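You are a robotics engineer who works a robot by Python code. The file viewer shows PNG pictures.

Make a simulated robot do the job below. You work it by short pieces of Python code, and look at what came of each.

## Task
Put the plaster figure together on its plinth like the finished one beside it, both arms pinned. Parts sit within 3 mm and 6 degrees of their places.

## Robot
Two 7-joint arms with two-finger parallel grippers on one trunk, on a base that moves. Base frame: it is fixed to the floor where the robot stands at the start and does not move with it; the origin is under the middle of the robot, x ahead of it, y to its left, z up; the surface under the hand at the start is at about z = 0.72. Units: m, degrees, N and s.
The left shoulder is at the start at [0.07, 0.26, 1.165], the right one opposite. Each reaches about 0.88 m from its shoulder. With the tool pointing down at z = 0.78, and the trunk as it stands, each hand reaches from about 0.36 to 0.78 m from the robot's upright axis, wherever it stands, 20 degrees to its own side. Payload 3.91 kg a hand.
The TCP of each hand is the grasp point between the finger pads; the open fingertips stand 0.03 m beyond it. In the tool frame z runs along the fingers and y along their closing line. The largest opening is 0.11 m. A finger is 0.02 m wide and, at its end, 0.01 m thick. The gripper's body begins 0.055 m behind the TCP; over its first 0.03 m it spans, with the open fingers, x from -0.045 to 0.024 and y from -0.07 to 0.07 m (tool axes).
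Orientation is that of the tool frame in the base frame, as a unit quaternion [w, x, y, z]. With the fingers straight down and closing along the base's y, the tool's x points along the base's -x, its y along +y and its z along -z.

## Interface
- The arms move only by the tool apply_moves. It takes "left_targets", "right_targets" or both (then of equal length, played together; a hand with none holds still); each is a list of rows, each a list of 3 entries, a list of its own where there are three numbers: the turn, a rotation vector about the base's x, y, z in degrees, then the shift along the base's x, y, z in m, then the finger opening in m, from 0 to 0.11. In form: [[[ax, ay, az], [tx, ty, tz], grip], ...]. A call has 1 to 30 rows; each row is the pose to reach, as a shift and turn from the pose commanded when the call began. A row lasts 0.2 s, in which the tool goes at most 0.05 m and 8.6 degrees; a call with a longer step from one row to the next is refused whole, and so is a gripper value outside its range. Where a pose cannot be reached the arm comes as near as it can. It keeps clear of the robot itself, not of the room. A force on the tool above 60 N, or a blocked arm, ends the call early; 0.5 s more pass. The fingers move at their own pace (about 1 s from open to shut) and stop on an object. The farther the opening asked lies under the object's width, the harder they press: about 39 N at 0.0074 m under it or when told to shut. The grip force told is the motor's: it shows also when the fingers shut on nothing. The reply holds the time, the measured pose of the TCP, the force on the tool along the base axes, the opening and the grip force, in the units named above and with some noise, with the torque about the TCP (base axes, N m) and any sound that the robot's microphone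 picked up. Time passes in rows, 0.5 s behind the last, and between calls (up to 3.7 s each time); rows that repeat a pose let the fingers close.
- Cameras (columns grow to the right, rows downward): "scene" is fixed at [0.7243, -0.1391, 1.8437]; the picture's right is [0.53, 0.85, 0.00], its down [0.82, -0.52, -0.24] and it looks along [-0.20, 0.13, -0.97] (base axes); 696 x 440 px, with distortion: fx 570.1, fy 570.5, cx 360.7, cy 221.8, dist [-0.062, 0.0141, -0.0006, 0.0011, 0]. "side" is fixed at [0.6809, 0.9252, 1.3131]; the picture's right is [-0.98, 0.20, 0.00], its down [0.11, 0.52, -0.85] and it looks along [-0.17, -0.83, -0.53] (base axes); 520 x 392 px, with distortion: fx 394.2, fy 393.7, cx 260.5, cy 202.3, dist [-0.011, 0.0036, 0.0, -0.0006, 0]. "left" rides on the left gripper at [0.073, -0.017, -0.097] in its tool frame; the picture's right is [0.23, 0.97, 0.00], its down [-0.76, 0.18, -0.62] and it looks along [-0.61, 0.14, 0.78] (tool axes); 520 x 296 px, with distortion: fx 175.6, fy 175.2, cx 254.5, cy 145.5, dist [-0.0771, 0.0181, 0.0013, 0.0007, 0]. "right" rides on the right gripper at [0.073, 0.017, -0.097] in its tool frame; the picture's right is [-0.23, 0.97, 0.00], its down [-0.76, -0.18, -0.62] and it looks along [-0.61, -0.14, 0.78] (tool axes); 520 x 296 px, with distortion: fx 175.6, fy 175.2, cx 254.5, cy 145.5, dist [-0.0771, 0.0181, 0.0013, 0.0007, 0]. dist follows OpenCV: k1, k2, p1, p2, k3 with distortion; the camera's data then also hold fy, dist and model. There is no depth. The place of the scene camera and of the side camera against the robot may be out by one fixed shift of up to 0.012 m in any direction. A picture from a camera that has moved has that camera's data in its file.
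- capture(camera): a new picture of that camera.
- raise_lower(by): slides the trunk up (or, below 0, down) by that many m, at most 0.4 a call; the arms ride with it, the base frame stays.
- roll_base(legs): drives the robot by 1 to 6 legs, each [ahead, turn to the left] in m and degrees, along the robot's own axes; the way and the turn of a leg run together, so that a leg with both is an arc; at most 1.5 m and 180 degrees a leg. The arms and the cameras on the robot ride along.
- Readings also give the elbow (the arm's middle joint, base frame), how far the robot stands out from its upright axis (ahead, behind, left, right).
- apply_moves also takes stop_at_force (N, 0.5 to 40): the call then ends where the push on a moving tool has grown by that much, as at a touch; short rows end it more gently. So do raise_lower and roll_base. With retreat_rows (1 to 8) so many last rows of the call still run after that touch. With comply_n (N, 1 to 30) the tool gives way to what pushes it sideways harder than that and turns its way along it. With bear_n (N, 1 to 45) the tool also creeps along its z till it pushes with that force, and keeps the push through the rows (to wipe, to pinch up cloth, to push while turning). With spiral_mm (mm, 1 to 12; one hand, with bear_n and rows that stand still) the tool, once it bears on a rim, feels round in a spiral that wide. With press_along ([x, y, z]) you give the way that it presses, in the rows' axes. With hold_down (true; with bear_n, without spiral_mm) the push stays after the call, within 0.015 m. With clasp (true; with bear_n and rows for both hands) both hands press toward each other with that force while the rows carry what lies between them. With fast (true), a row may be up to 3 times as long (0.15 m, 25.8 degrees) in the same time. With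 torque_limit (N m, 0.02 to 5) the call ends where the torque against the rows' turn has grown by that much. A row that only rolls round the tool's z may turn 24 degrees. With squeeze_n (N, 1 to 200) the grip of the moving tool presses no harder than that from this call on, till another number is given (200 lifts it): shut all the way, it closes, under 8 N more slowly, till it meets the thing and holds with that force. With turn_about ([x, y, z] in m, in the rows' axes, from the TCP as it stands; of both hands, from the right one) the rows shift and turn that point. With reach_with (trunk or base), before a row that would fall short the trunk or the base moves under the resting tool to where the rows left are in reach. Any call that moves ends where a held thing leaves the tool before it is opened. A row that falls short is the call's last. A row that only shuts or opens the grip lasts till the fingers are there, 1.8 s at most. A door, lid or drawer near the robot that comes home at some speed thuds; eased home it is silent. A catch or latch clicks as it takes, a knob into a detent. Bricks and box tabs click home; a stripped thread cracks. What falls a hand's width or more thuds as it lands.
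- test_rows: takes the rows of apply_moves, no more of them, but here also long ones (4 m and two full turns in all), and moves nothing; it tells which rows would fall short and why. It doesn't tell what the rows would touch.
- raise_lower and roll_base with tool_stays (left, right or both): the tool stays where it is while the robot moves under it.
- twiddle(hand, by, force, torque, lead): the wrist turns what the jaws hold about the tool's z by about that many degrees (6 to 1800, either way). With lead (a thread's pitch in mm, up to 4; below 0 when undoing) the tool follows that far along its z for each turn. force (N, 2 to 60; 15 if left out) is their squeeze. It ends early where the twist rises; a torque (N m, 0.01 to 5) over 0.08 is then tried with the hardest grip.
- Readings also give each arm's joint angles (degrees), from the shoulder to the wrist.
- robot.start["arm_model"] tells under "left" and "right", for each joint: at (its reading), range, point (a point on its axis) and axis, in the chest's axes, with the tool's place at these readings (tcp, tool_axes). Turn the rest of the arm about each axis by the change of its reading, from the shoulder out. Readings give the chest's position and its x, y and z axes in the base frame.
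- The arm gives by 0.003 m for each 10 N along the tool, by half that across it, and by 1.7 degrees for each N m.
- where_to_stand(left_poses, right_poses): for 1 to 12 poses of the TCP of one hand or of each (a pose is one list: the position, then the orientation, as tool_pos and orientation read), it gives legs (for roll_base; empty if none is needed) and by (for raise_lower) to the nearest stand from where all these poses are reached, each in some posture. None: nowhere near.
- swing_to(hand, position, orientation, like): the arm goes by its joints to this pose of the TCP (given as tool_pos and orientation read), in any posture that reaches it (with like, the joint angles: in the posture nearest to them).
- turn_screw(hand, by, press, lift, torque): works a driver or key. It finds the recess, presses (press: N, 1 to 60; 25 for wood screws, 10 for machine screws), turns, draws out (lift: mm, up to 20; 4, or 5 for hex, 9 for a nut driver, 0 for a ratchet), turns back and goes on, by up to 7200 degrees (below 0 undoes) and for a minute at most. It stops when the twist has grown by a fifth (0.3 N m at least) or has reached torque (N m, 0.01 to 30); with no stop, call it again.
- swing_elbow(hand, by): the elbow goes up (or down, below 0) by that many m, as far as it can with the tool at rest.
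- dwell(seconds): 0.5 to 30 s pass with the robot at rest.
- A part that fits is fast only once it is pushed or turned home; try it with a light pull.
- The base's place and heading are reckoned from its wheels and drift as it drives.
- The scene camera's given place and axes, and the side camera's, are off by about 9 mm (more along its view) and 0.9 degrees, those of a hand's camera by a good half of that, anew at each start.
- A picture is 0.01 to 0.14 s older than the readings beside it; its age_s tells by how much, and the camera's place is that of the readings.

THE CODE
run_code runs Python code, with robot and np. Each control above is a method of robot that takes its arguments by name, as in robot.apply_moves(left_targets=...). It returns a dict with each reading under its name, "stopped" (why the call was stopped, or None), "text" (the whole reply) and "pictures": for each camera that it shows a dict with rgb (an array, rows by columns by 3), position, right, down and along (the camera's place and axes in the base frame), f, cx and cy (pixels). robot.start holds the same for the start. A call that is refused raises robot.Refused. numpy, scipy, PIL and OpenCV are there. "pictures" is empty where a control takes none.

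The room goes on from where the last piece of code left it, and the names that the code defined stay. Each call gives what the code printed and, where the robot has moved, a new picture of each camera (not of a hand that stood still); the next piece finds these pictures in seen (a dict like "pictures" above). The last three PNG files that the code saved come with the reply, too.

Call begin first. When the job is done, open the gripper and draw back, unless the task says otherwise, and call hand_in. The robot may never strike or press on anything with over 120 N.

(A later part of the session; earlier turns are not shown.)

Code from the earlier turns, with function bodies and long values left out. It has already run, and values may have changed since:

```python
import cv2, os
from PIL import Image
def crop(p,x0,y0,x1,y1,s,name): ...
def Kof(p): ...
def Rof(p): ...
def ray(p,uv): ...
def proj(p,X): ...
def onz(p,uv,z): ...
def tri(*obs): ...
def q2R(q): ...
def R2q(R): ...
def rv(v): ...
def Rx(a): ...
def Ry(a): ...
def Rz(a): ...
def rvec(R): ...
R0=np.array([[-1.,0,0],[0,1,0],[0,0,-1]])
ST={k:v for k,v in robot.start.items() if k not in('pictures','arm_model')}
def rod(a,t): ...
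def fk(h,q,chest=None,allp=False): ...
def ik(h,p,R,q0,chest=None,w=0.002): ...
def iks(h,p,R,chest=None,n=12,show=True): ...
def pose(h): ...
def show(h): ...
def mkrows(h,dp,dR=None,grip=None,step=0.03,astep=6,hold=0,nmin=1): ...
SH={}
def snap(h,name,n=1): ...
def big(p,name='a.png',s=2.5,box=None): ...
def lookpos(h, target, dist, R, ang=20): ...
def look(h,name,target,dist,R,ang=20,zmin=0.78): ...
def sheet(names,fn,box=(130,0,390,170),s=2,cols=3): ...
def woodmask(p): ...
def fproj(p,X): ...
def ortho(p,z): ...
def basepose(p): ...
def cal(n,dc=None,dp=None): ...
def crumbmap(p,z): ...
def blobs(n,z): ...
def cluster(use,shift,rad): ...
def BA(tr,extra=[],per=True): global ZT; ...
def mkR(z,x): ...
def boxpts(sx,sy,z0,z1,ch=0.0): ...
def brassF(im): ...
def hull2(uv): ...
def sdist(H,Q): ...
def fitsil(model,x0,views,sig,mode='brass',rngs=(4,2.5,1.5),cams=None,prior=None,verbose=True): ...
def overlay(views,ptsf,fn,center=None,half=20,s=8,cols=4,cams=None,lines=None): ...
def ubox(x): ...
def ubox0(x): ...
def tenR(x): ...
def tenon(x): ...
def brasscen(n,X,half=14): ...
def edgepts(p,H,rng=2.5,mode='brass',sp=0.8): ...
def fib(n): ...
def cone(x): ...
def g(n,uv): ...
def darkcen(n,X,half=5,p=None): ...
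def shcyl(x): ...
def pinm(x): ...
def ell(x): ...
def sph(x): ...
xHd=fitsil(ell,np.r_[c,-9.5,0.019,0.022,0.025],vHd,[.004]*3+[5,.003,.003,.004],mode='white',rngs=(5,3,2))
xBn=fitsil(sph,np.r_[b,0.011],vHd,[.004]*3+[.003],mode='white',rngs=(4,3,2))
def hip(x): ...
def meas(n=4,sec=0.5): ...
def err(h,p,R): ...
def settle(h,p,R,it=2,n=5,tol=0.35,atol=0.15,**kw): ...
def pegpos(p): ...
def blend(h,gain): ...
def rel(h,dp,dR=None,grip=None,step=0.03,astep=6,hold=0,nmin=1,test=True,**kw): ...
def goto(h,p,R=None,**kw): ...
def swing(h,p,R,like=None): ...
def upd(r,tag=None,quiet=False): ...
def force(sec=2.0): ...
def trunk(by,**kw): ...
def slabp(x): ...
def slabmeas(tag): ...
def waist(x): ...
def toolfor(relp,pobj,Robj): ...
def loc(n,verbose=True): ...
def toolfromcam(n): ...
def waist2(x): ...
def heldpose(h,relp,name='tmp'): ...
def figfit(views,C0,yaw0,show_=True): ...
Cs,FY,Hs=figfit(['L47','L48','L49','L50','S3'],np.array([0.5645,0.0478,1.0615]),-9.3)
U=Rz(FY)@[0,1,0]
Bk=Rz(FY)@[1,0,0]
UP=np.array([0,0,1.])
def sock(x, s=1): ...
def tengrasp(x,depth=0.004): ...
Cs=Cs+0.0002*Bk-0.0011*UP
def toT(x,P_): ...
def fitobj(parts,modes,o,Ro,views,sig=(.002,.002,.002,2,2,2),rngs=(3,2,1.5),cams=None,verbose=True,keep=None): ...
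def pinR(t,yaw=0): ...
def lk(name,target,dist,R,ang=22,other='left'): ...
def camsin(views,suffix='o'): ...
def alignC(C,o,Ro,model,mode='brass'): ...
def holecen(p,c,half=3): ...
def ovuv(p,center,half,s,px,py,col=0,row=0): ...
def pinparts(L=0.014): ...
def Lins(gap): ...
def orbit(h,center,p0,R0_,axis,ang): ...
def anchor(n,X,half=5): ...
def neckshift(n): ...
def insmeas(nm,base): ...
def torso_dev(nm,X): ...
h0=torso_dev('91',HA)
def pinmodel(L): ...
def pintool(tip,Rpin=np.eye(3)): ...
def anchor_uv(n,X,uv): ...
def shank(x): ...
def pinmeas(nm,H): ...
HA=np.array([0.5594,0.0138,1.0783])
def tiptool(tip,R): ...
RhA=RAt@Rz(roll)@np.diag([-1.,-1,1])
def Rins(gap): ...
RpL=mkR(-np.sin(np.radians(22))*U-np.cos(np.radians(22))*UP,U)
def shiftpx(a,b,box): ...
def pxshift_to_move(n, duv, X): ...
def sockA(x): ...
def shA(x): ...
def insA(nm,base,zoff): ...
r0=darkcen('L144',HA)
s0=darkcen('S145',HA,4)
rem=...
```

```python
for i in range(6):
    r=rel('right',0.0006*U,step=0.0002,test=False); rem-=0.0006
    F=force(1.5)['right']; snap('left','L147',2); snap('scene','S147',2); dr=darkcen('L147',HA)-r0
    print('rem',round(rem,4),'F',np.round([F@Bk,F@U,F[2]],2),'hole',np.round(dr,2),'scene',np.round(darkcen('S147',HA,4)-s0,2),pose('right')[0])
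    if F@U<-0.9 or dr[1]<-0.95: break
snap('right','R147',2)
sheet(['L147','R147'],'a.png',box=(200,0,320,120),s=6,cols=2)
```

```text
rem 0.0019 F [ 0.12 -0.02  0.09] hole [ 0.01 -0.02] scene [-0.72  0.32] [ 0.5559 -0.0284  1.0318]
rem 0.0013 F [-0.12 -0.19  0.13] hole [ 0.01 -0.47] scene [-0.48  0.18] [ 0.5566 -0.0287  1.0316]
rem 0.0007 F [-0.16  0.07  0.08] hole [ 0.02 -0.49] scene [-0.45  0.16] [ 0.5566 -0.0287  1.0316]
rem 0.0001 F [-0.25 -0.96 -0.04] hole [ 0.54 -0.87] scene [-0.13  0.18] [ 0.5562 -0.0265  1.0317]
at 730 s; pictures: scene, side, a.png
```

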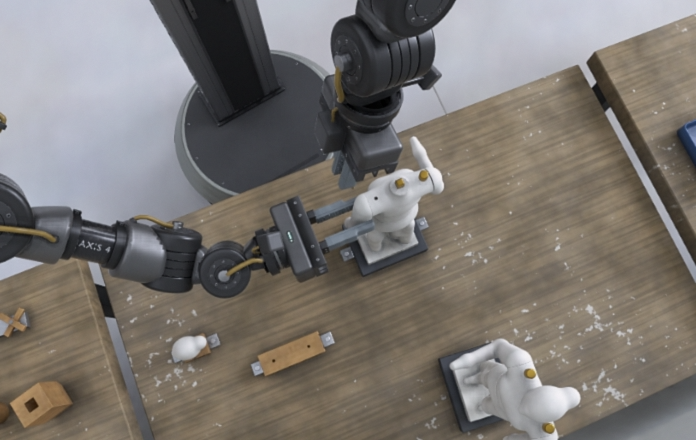

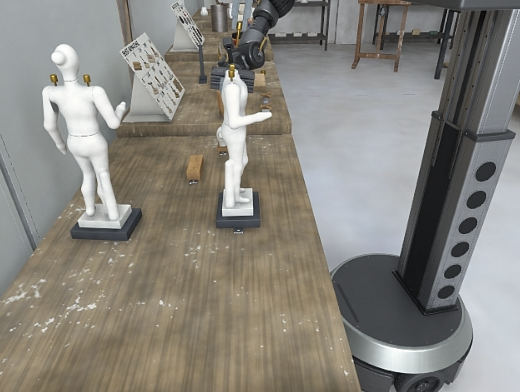

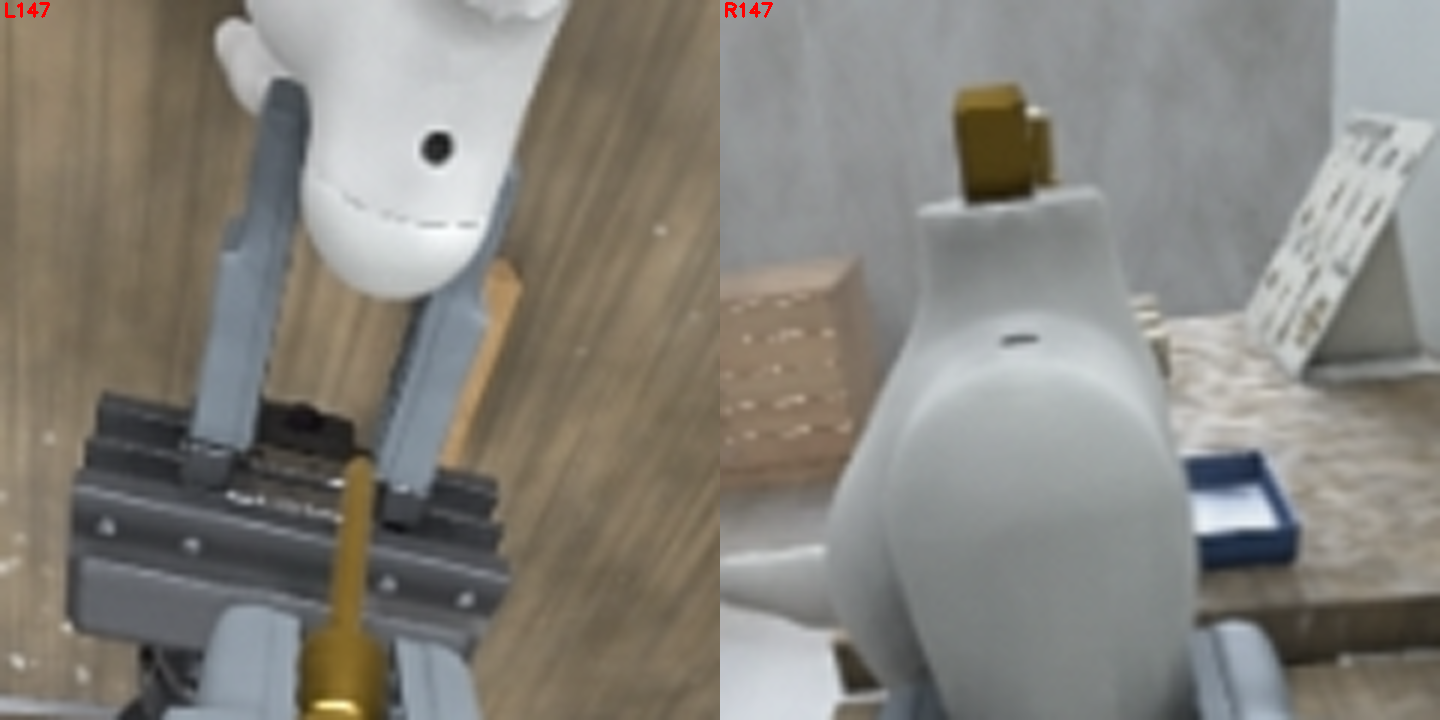

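```python
qL=anchor('L137',HA); qR=anchor_uv('R137',HA,[251.0,37.9])
X,res=tri((qL,[259.6,76.1]),(qR,[250.8,31.5])); d=X-HA; print(np.array([d@Bk,d@U,d@UP])*1000,res)
tp,tR=toolfromcam('L137'); tp=tp+qL['position']-cal('L137')['position']; tipL=tR.T@(X-tp); print(tipL)
xh=fitsil(lambda x:pinmodel(0.04)[0]+X+[0,0,0.047]+x[0]*Bk+x[1]*U,[0,0],['L137'],[.002,.002],mode='any',cams={'L137':qL},rngs=(2,1.5)); print('head offset',xh*1000,'lean',np.degrees(xh/0.047))
overlay(['L137'],[pinmodel(0.04)[0]+X+[0,0,0.047]+xh[0]*Bk+xh[1]*U],'b.png',cams={'L137':qL},half=20,s=12,cols=1)
RpL2=rv(np.degrees(xh[1]/0.047)*0.7*Bk)@tR
goto('left',HA+0.04*UP-RpL2@tipL,RpL2,step=0.01,astep=3)
goto('left',HA+0.008*UP-RpL2@tipL,RpL2,step=0.006,hold=2); show('left'); print(force(1.5))
snap('left','L148',3); snap('right','R148',3)
sheet(['L148'],'a.png',box=(230,45,290,105),s=10,cols=1); sheet(['R148'],'c.png',box=(220,10,280,70),s=10,cols=1)
```

```text
[0.2869 2.3338 7.229 ] [0.0002, 0.0002]
[0.0208 0.0001 0.0654]
fit [ 0.0008 -0.0008] rms 0.33 {'L137': 72}
head offset [ 0.8    -0.7972] lean [ 0.9753 -0.9718]
left p [0.5605 0.019  1.1541] z [-0.06  -0.378 -0.924] y [ 0.987 -0.162  0.002] F [0.1, -0.1, -0.2] T [-0.02, 0.02, 0.0] open 0.0111 gf 23.8 q [98.8, 13.1, -104.7, 84.6, -57.2, 19.4, 67.3]
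{'left': array([-0.14,  0.06, -0.22]), 'right': array([-0.51, -0.93, -0.11])}
at 735 s; pictures: scene, left, side, b.png, a.png, c.png
```

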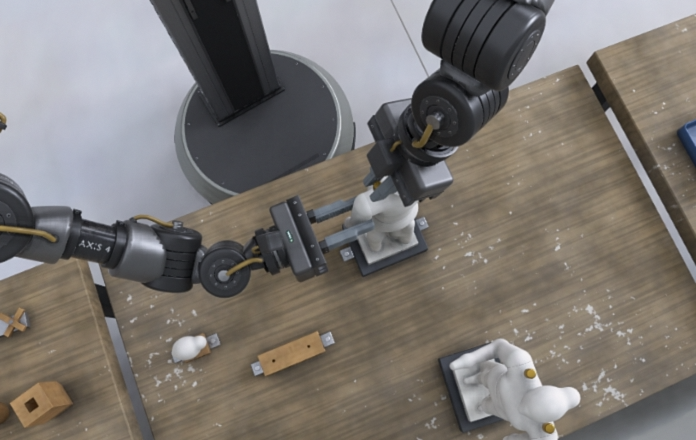

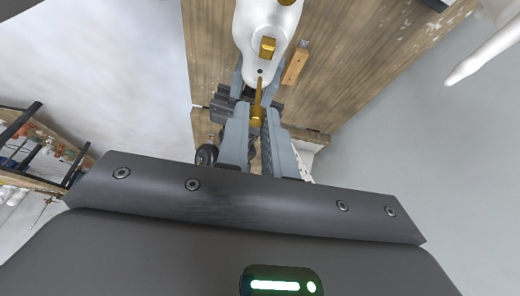

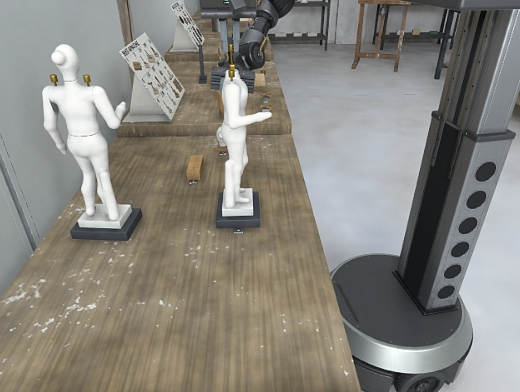

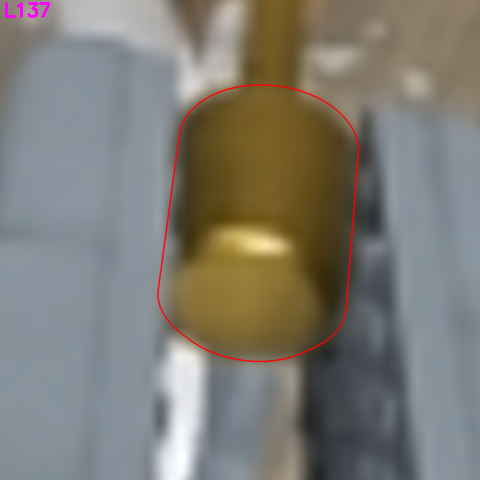

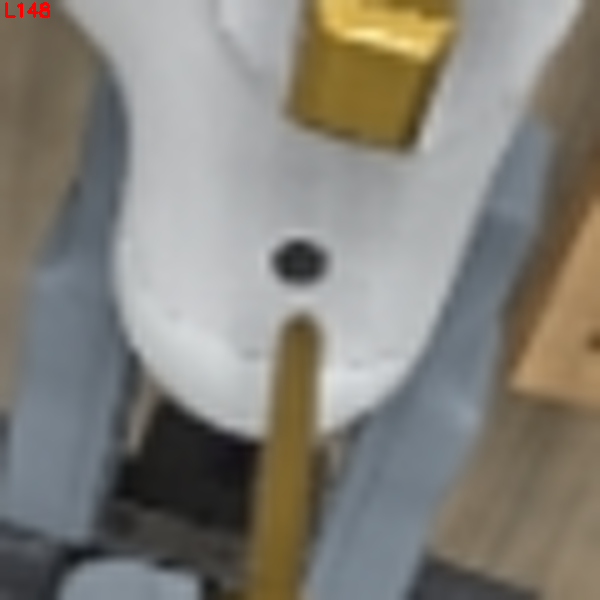

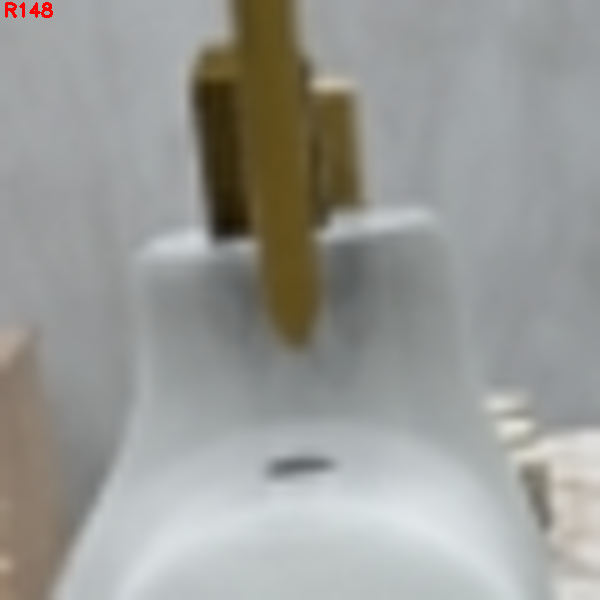

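```python
qL=anchor('L148',HA); qR=anchor_uv('R148',HA,[220+29.9-0.5,10+46.6-0.5])
X,res=tri((qL,[259.6,76.0]),(qR,[220+29.6-0.5,10+35.3-0.5])); d=X-HA; print(np.array([d@Bk,d@U,d@UP])*1000,res)
tp,tR=toolfromcam('L148'); tp=tp+qL['position']-cal('L148')['position']; tipL=tR.T@(X-tp); print(tipL)
def pinmeasL(nm):
    snap('left','L'+nm,3); snap('right','R'+nm,3)
    q=anchor('L'+nm,HA,3); tp,tR=toolfromcam('L'+nm); tp=tp+q['position']-cal('L'+nm)['position']; d=tp+tR@tipL-HA
    print('tip (Bk,U,UP)',np.array([d@Bk,d@U,d@UP])*1000); return d
rel('left',-d+0.0042*UP,step=0.002,hold=2,test=False); d=pinmeasL('149')
sheet(['L149'],'a.png',box=(230,45,290,105),s=10,cols=1); sheet(['R149'],'c.png',box=(220,10,280,70),s=10,cols=1)
```

```text
[0.6227 0.1182 7.5552] [0.0, 0.0]
[ 0.0208 -0.0001  0.0657]
tip (Bk,U,UP) [ 0.0337 -0.2223  3.9243]
at 736 s; pictures: scene, left, side, a.png, c.png
```

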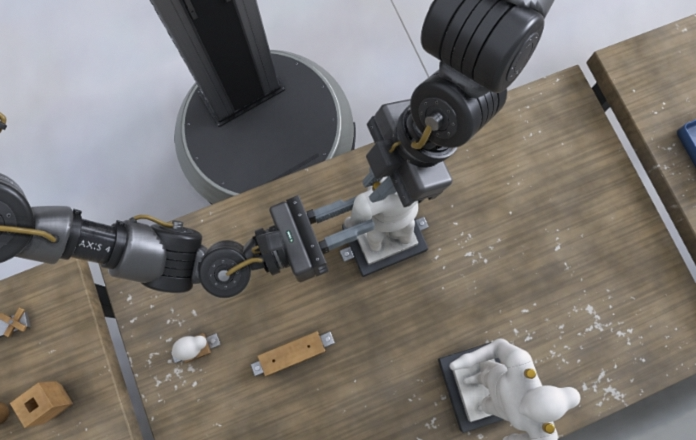

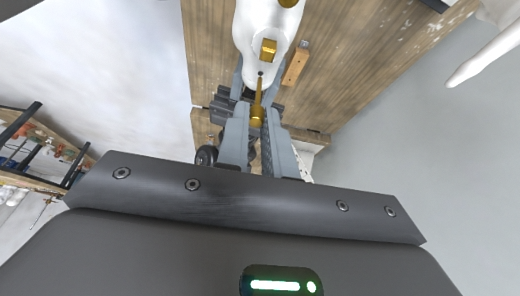

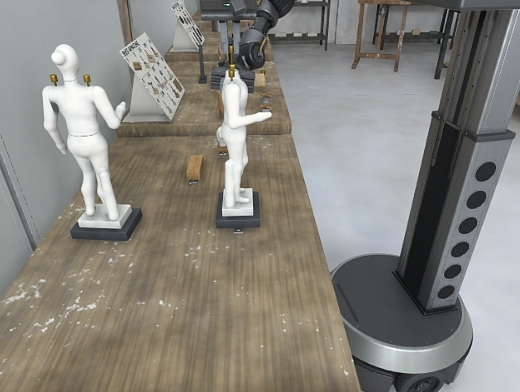

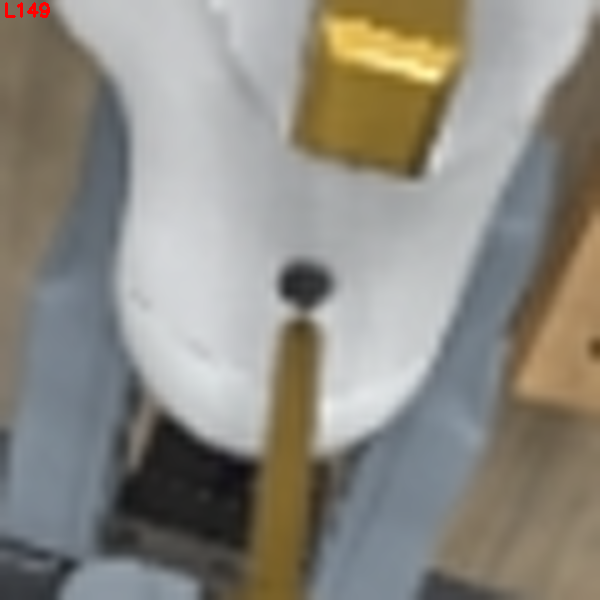

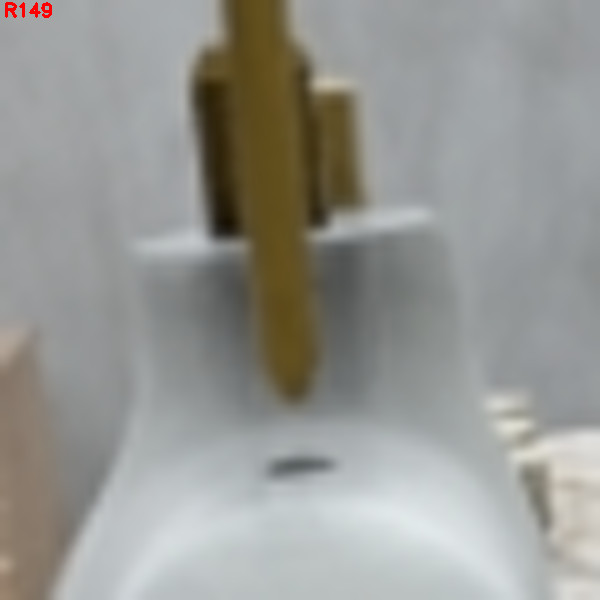

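```python
dep=-d[2]; adj=np.zeros(3)
for s in(0.008,0.007,0.007,0.007):
    r=rel('left',-s*UP+adj,step=0.0007,test=False,stop_at_force=2.5); dep+=s
    F=force(1.5); print('depth',round(dep,4),'z',pose('left')[0][2],'L',F['left'],'R',F['right'])
    f=F['left']*[1,1,0]; adj=0.0004*f if np.linalg.norm(f)>0.7 else np.zeros(3)
    if r['stopped']: break
if not r['stopped']:
    r=rel('left',-0.0075*UP+adj,step=0.0004,test=False,stop_at_force=2.0); print(force(1.5))
tp,tR=pose('left'); print('tip z',(tp+tR@tipL)[2])
snap('right','R150',3); snap('left','L150',3)
sheet(['L150'],'a.png',box=(215,60,295,150),s=8,cols=1); sheet(['R150'],'b.png',box=(210,0,290,80),s=8,cols=1)
```

```text
depth 0.0041 z 1.1433 L [-0.1  -0.13 -0.1 ] R [-0.29 -1.11  0.09]
depth 0.0111 z 1.137 L [-0.74  0.53 -0.19] R [ 0.16 -0.91 -0.02]
depth 0.0181 z 1.13 L [-0.07 -0.24 -0.04] R [-0.18 -0.94 -0.08]
depth 0.0251 z 1.1224 L [-0.13  0.02 -0.14] R [-0.12 -0.64  0.14]
STOPPED: stopped in row 19 (left hand): the force on the tool changed by as much as was asked; the commanded pose now lies on the row's line, as far along as the tool got
EXTRA {'stopped in row 19 (left hand)': "the force on the tool changed by as much as was asked; the commanded pose now lies on the row's line, as far along as the tool got"}
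{'left': array([0.36, 0.01, 0.94]), 'right': array([-0.55, -0.45, -0.22])}
tip z 1.0473753226718612
at 758 s; pictures: scene, left, side, a.png, b.png
```

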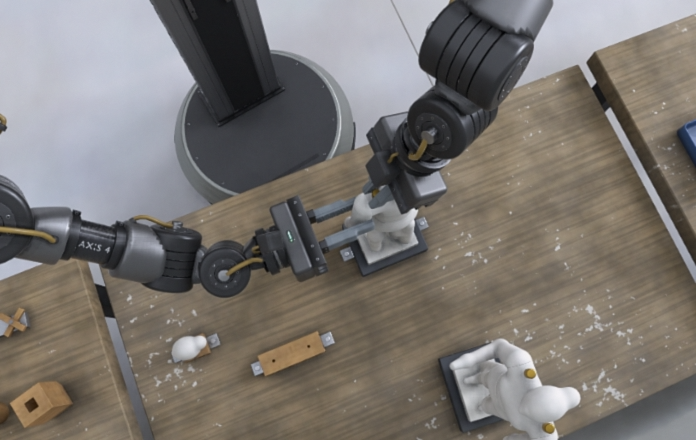

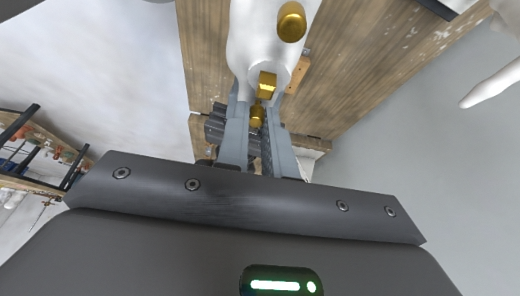

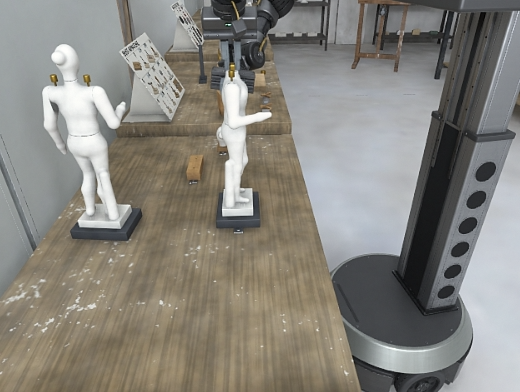

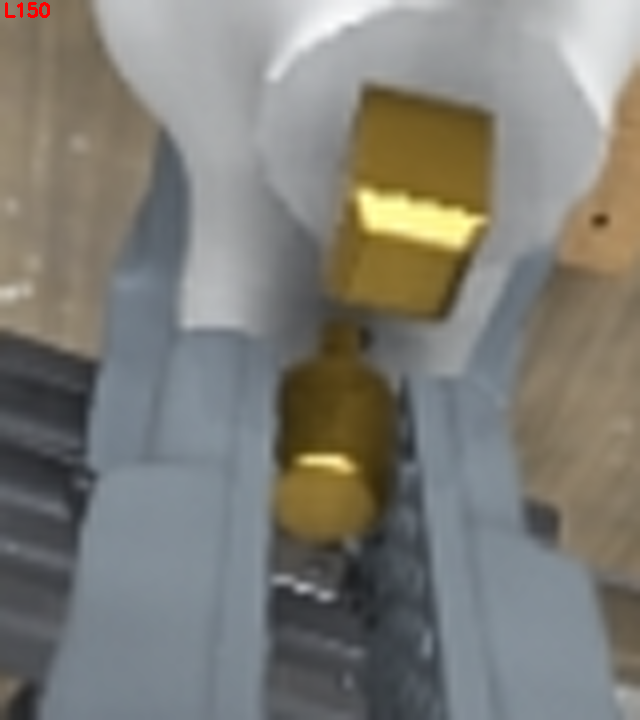

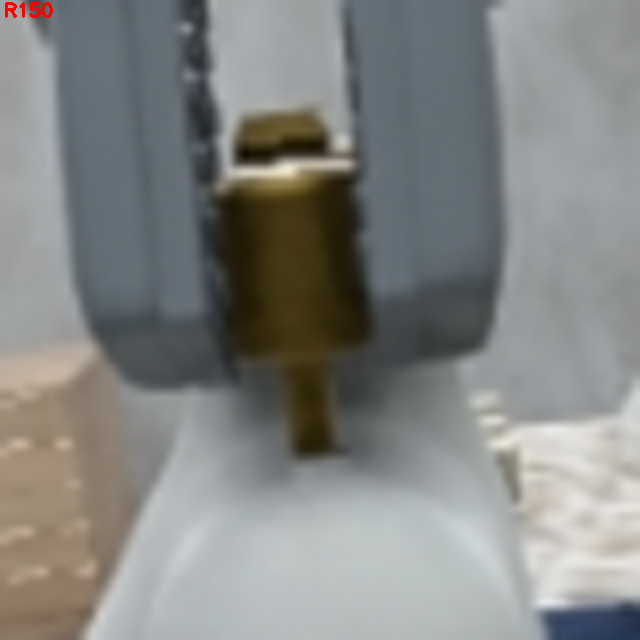

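```python
rel('left',[0,0,0],grip=0.03,hold=4,test=False); print(force(1)); snap('right','R151',2)
rel('left',0.055*UP,step=0.008,hold=1); snap('left','L151',3); print(force(1))
rel('right',[0,0,0],grip=0.042,hold=4,test=False); print(force(1.5)); snap('right','R152',2)
rel('right',-0.045*U,step=0.004,stop_at_force=2.5); snap('right','R153',3)
rel('right',-0.09*U,step=0.02,hold=1); snap('left','L154',3); snap('right','R154',3)
goto('left',[0.565,0.055,1.21],RpL,step=0.015,hold=1); snap('left','L155',3)
goto('left',[0.565,0.06,1.20],Rz(-145)@R0,step=0.015,hold=1); snap('left','L156',3)
goto('left',[0.565,0.05,1.19],Rz(-189)@R0,step=0.015,hold=1); snap('left','L157',3)
goto('left',[0.52,0.30,1.20],Rz(-150)@R0)
sheet(['R151','R152','R153','R154','L151','L154','L155','L156','L157'],'a.png',box=(180,0,340,160),s=3,cols=3)
```

```text
{'left': array([-0.27,  0.01,  0.1 ]), 'right': array([-0.36, -0.99,  0.22])}
{'left': array([ 0.09,  0.16, -0.26]), 'right': array([-0.17, -0.75,  0.04])}
{'left': array([ 0.15,  0.12, -0.09]), 'right': array([ 0.05,  0.15, -0.15])}
at 778 s; pictures: scene, right, left, side, a.png
```

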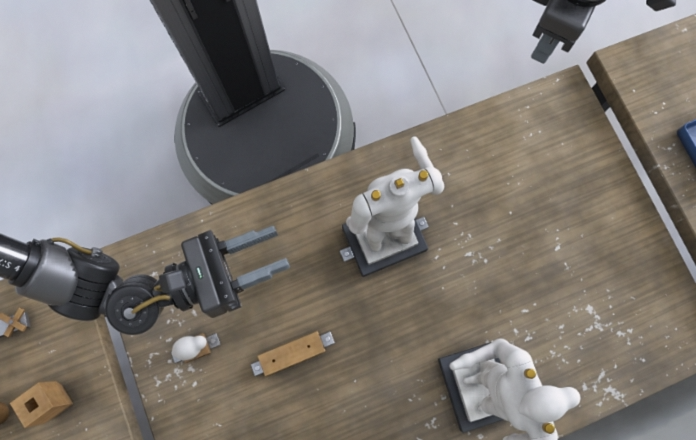

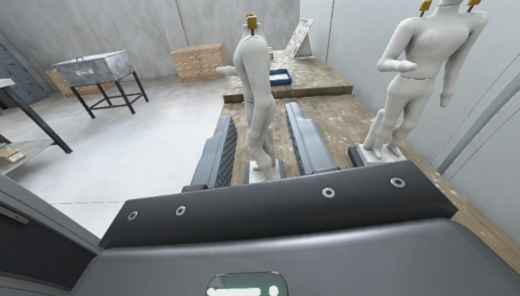

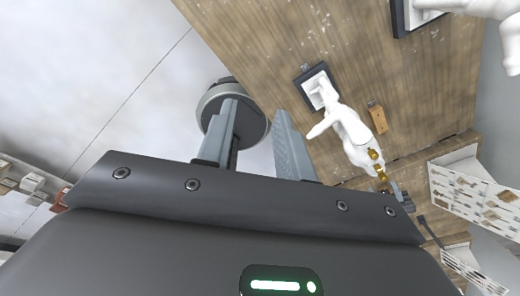

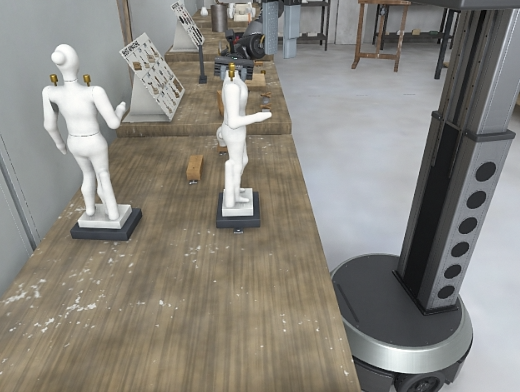

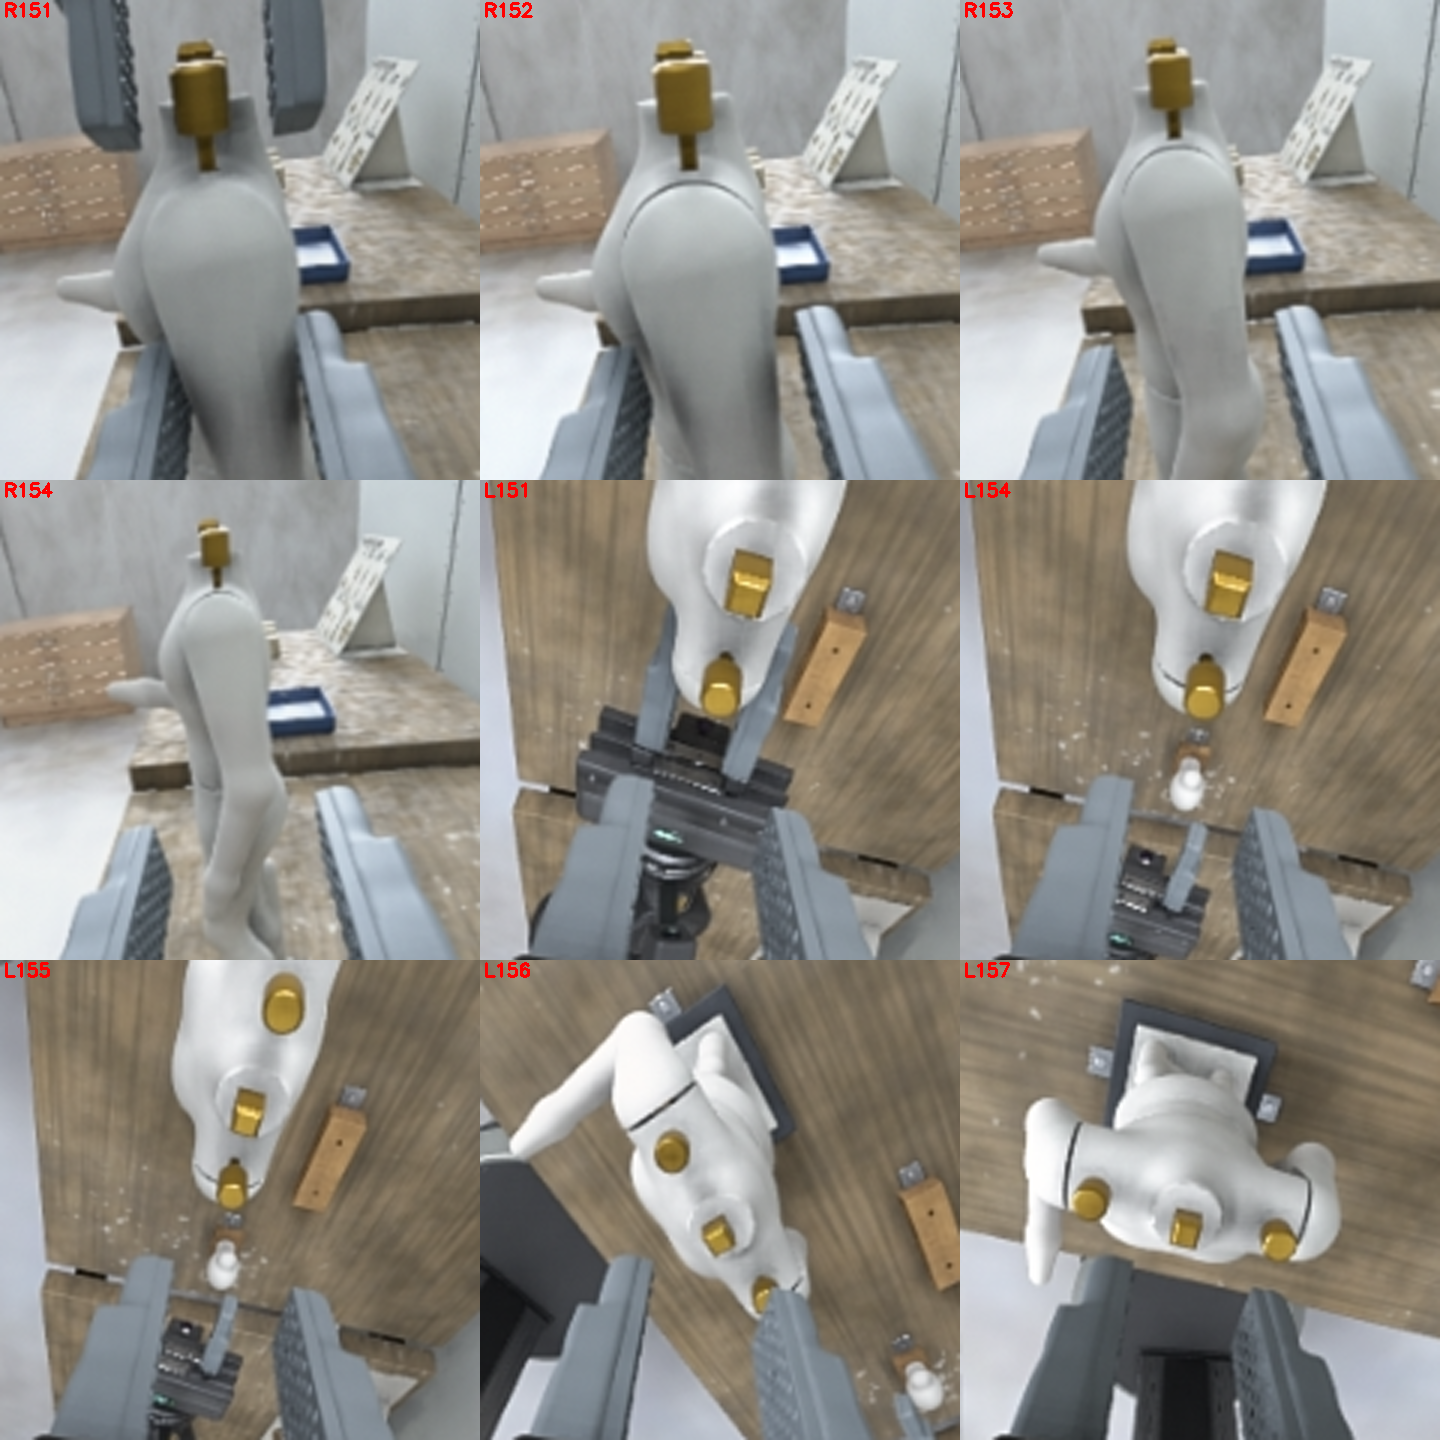

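```python
for n in('L151','L154','L155','L156','L157'): loc(n)
snap('scene','S157',3)
vN2=['L154','L155','L156','L157','S157']
xN3=fitsil(ubox,np.r_[0.5628,0.0485,FY,0.0099,0.0099,1.0912,1.1040],vN2,[.002,.002,3,1e-4,1e-4,5e-4,5e-4],rngs=(2.5,1.5))
overlay(vN2,[ubox(xN3)],'b.png',half=16,s=8,cols=5)
goto('right',[0.52,-0.27,1.08],RhA)
goto('right',[0.53,-0.33,1.05],mkR([0.1,0.6,-0.8],UP),grip=0.07)
Rh=Rz(260.5)@R0; pHd=np.array([0.5514,-0.3776,0.787])
goto('right',pHd+[0,0,0.17],Rh); show('right')
goto('right',pHd+[0,0,0.06],Rh,step=0.02,hold=1); show('right'); snap('right','R160',3); loc('R160')
overlay(['R160'],[ell(xHd),sph(xBn)],'a.png',half=50,s=6,cols=1)
```

```text
L151 loc 4 [0.2 0.  0.1] [-0.   -0.05  0.01] res 0.05
L154 loc 4 [ 0.2 -0.   0.1] [-0.01 -0.06  0.01] res 0.06
L155 few crumbs
L156 few matches
L157 loc 6 [ 0.3 -0.3 -0.1] [-0.1  -0.06 -0.  ] res 0.09
fit [ 0.5631  0.0488 -8.0791  0.0101  0.0099  1.09    1.1034] rms 0.29 {'L154': 71, 'L155': 51, 'L156': 33, 'L157': 33, 'S157': 13}
right p [ 0.553  -0.3775  0.9573] z [-0.003  0.    -1.   ] y [ 0.986 -0.165 -0.003] F [0.1, 0.1, 0.3] T [-0.01, 0.04, 0.01] open 0.07 gf 0.1 q [88.7, 37.1, -127.4, 79.4, -52.2, 5.6, -126.0]
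right p [ 0.551  -0.3785  0.8472] z [-0.003  0.    -1.   ] y [ 0.986 -0.165 -0.003] F [0.3, -1.0, -0.6] T [0.01, 0.0, -0.02] open 0.07 gf 0.0 q [73.3, 30.7, -125.5, 61.1, -44.4, 6.5, -132.8]
R160 loc 18 [ 0.5  0.7 -0.2] [ 0.05 -0.01  0.04] res 0.05
at 786 s; pictures: scene, right, side, b.png, a.png
```

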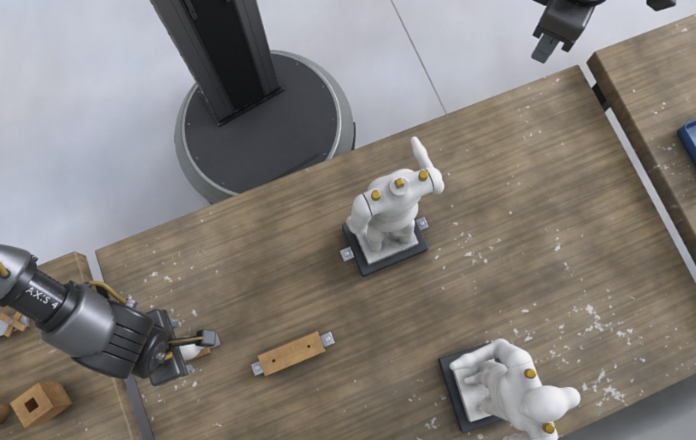

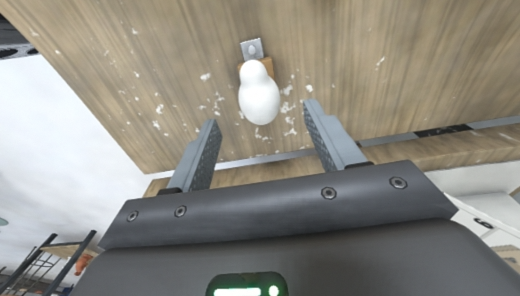

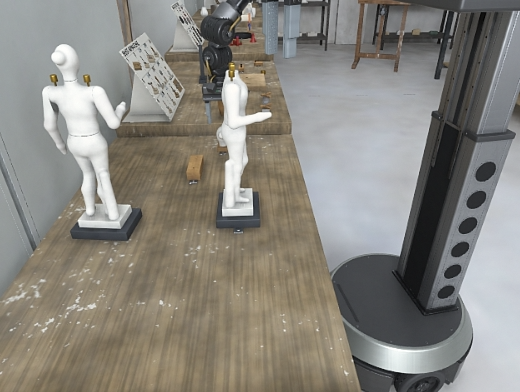

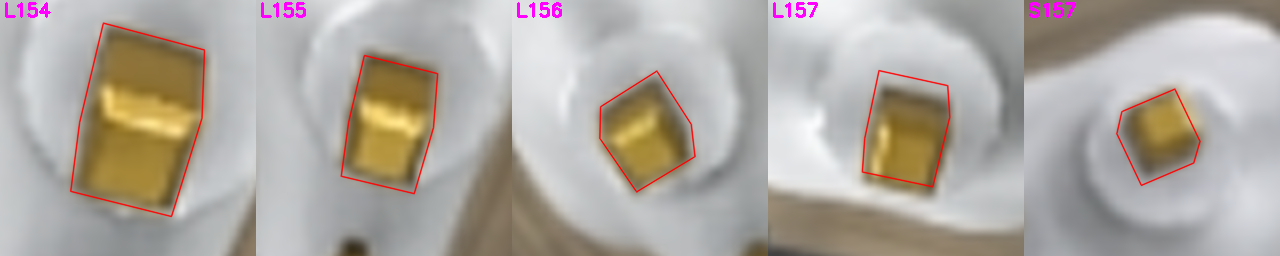

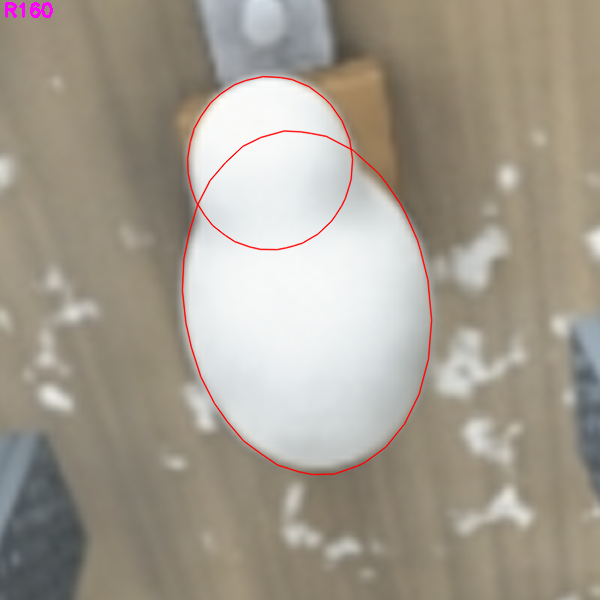

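```python
goto('right',pHd,Rh,step=0.005,grip=0.058,stop_at_force=3); show('right'); snap('right','R161',3); loc('R161'); print(toolfromcam('R161')[0]-pHd)
rel('right',[0,0,0],grip=0.05,hold=2,test=False)
rel('right',[0,0,0],grip=0.0,hold=6,squeeze_n=22,test=False); show('right'); print(force(1.5)); snap('right','R162',3); loc('R162')
for s in(0.008,0.014):
    r=rel('right',s*UP,step=0.001,stop_at_force=4,test=False); print(force(1)['right'])
    if r['stopped']: break
if not r['stopped']: rel('right',0.06*UP,step=0.015,hold=1)
snap('right','R163',3); loc('R163'); show('right')
sheet(['R161','R162','R163'],'a.png',box=(190,30,330,190),s=3.5,cols=3)
```

```text
right p [ 0.5508 -0.3766  0.7861] z [-0.003  0.    -1.   ] y [ 0.986 -0.165 -0.003] F [0.0, 0.5, -0.3] T [0.02, 0.02, 0.03] open 0.0582 gf 0.1 q [64.9, 24.1, -127.0, 45.3, -39.3, 12.1, -135.7]
R161 loc 12 [0.1 0.1 0.7] [0.   0.03 0.01] res 0.04
[-0.0002 -0.0001 -0.0003]
right p [ 0.5512 -0.3763  0.7863] z [-0.003  0.    -1.   ] y [ 0.986 -0.165 -0.003] F [-0.8, -0.4, -0.3] T [-0.01, -0.01, 0.03] open 0.0407 gf 23.2 q [64.9, 24.1, -127.0, 45.3, -39.3, 11.9, -135.7]
{'left': array([-0.08, -0.08, -0.03]), 'right': array([-0.21, -0.07,  0.6 ])}
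R162 loc 17 [-0.2 -0.1  0.1] [-0.    0.01  0.01] res 0.06
[-0.01 -0.02 -0.94]
[ 0.12  0.   -1.17]
R163 loc 22 [-0.1  0.2  0.3] [0.01 0.04 0.03] res 0.05
right p [ 0.5531 -0.3779  0.8682] z [-0.001  0.002 -1.   ] y [ 0.986 -0.166 -0.002] F [0.4, 0.7, -0.8] T [-0.01, -0.03, -0.02] open 0.0407 gf 22.8 q [76.1, 32.6, -124.9, 65.6, -46.5, 5.1, -131.7]
at 802 s; pictures: scene, right, side, a.png
```

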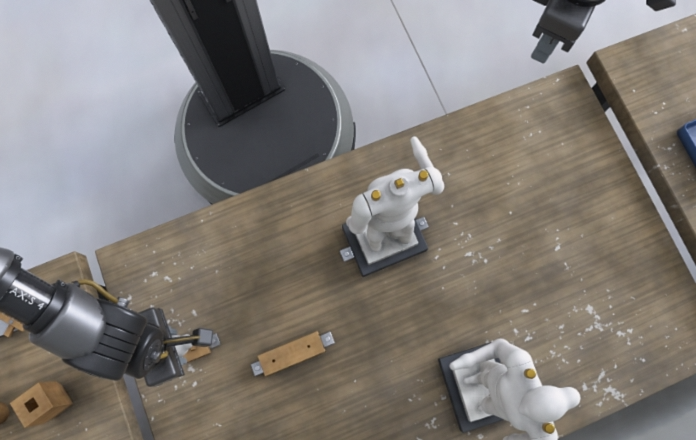

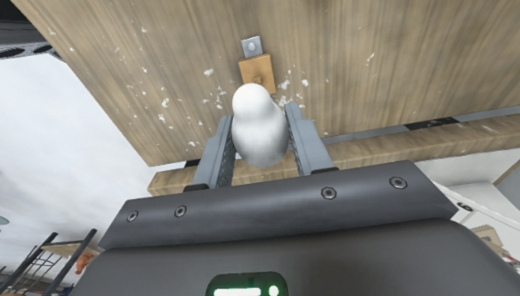

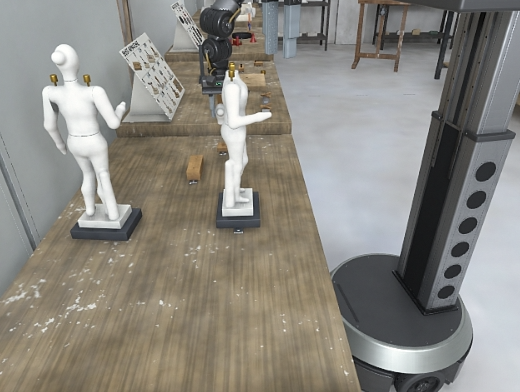

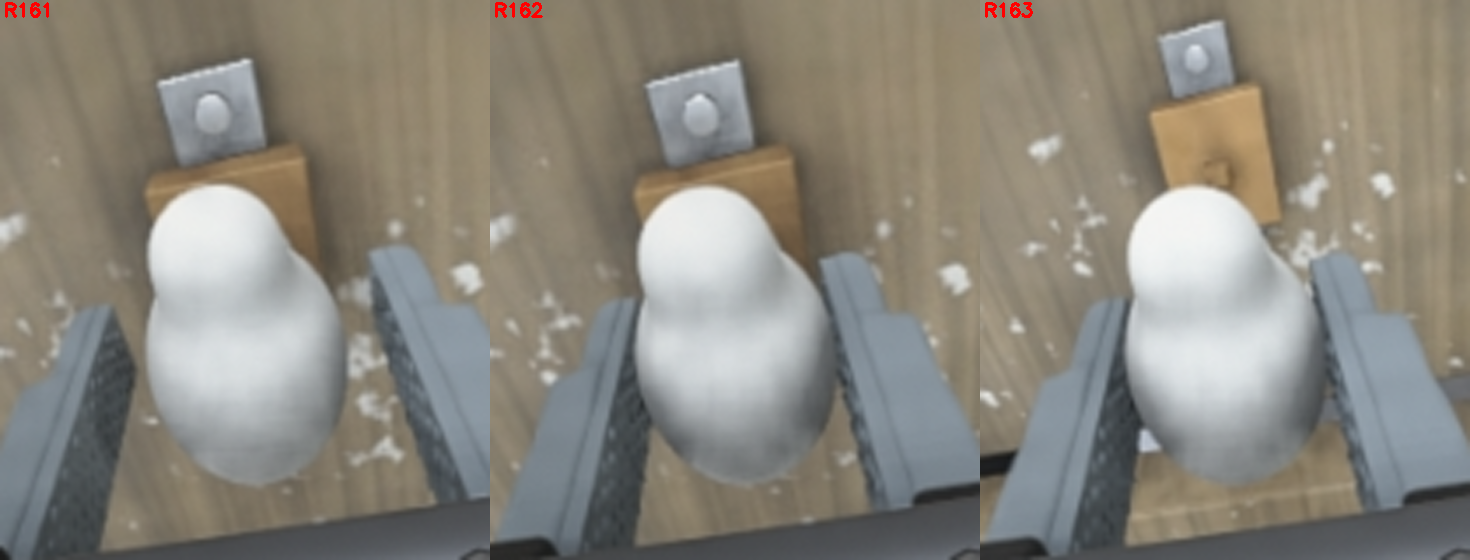

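```python
print(show('right')); print(show('left'))
print(xN3, xHd, xBn, Cs)
print(list(SH.keys())[-40:])
```

```text
right p [ 0.5531 -0.3779  0.8682] z [-0.001  0.002 -1.   ] y [ 0.986 -0.166 -0.002] F [0.4, 0.7, -0.8] T [-0.01, -0.03, -0.02] open 0.0407 gf 22.8 q [76.1, 32.6, -124.9, 65.6, -46.5, 5.1, -131.7]
None
left p [0.5192 0.2987 1.1996] z [ 0.001 -0.004 -1.   ] y [ 0.497 -0.868  0.004] F [-0.4, -0.2, 0.3] T [0.01, 0.02, -0.04] open 0.0302 gf 0.1 q [121.7, 35.2, -128.0, 105.9, -65.1, 19.5, 6.2]
None
[ 0.5631  0.0488 -8.0791  0.0101  0.0099  1.09    1.1034] [ 0.5514 -0.3778  0.7716 -9.3144  0.0209  0.028   0.0346] [ 0.556  -0.3505  0.7836  0.0123] [0.5645 0.0487 1.0614]
['L140', 'R141', 'L141', 'R142', 'L142', 'L143', 'R143', 'L144', 'R144', 'L145', 'R145', 'S145', 'D145', 'L146', 'S146', 'R146', 'D146', 'L147', 'S147', 'R147', 'L148', 'R148', 'L149', 'R149', 'R150', 'L150', 'R151', 'L151', 'R152', 'R153', 'L154', 'R154', 'L155', 'L156', 'L157', 'S157', 'R160', 'R161', 'R162', 'R163']
at 802 s; pictures: none, as the robot has not moved
```

```python
for c,n in(('scene','D164'),('side','S164'),('right','R164')):
    snap(c,n,2)
for n in('D164','S164','R164'):
    Image.fromarray(cv2.resize(SH[n]['rgb'],None,fx=2,fy=2,interpolation=cv2.INTER_CUBIC)).save(n+'.png')
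print(SH['L157']['tool'], SH['L156']['tool'], SH['L155']['tool'])
```

```text
(array([0.5627, 0.0494, 1.1888]), array([[ 0.9869, -0.1614,  0.0005],
       [-0.1614, -0.9869,  0.006 ],
       [-0.0005, -0.006 , -1.    ]])) (array([0.5656, 0.0596, 1.2007]), array([[ 0.8175,  0.5759, -0.0031],
       [ 0.576 , -0.8175,  0.0032],
       [-0.0007, -0.0044, -1.    ]])) (array([0.5635, 0.0573, 1.2102]), array([[ 0.147 ,  0.9875, -0.0561],
       [ 0.9145, -0.1573, -0.3727],
       [-0.3769,  0.0035, -0.9262]]))
at 802 s; pictures: D164.png, S164.png, R164.png
```

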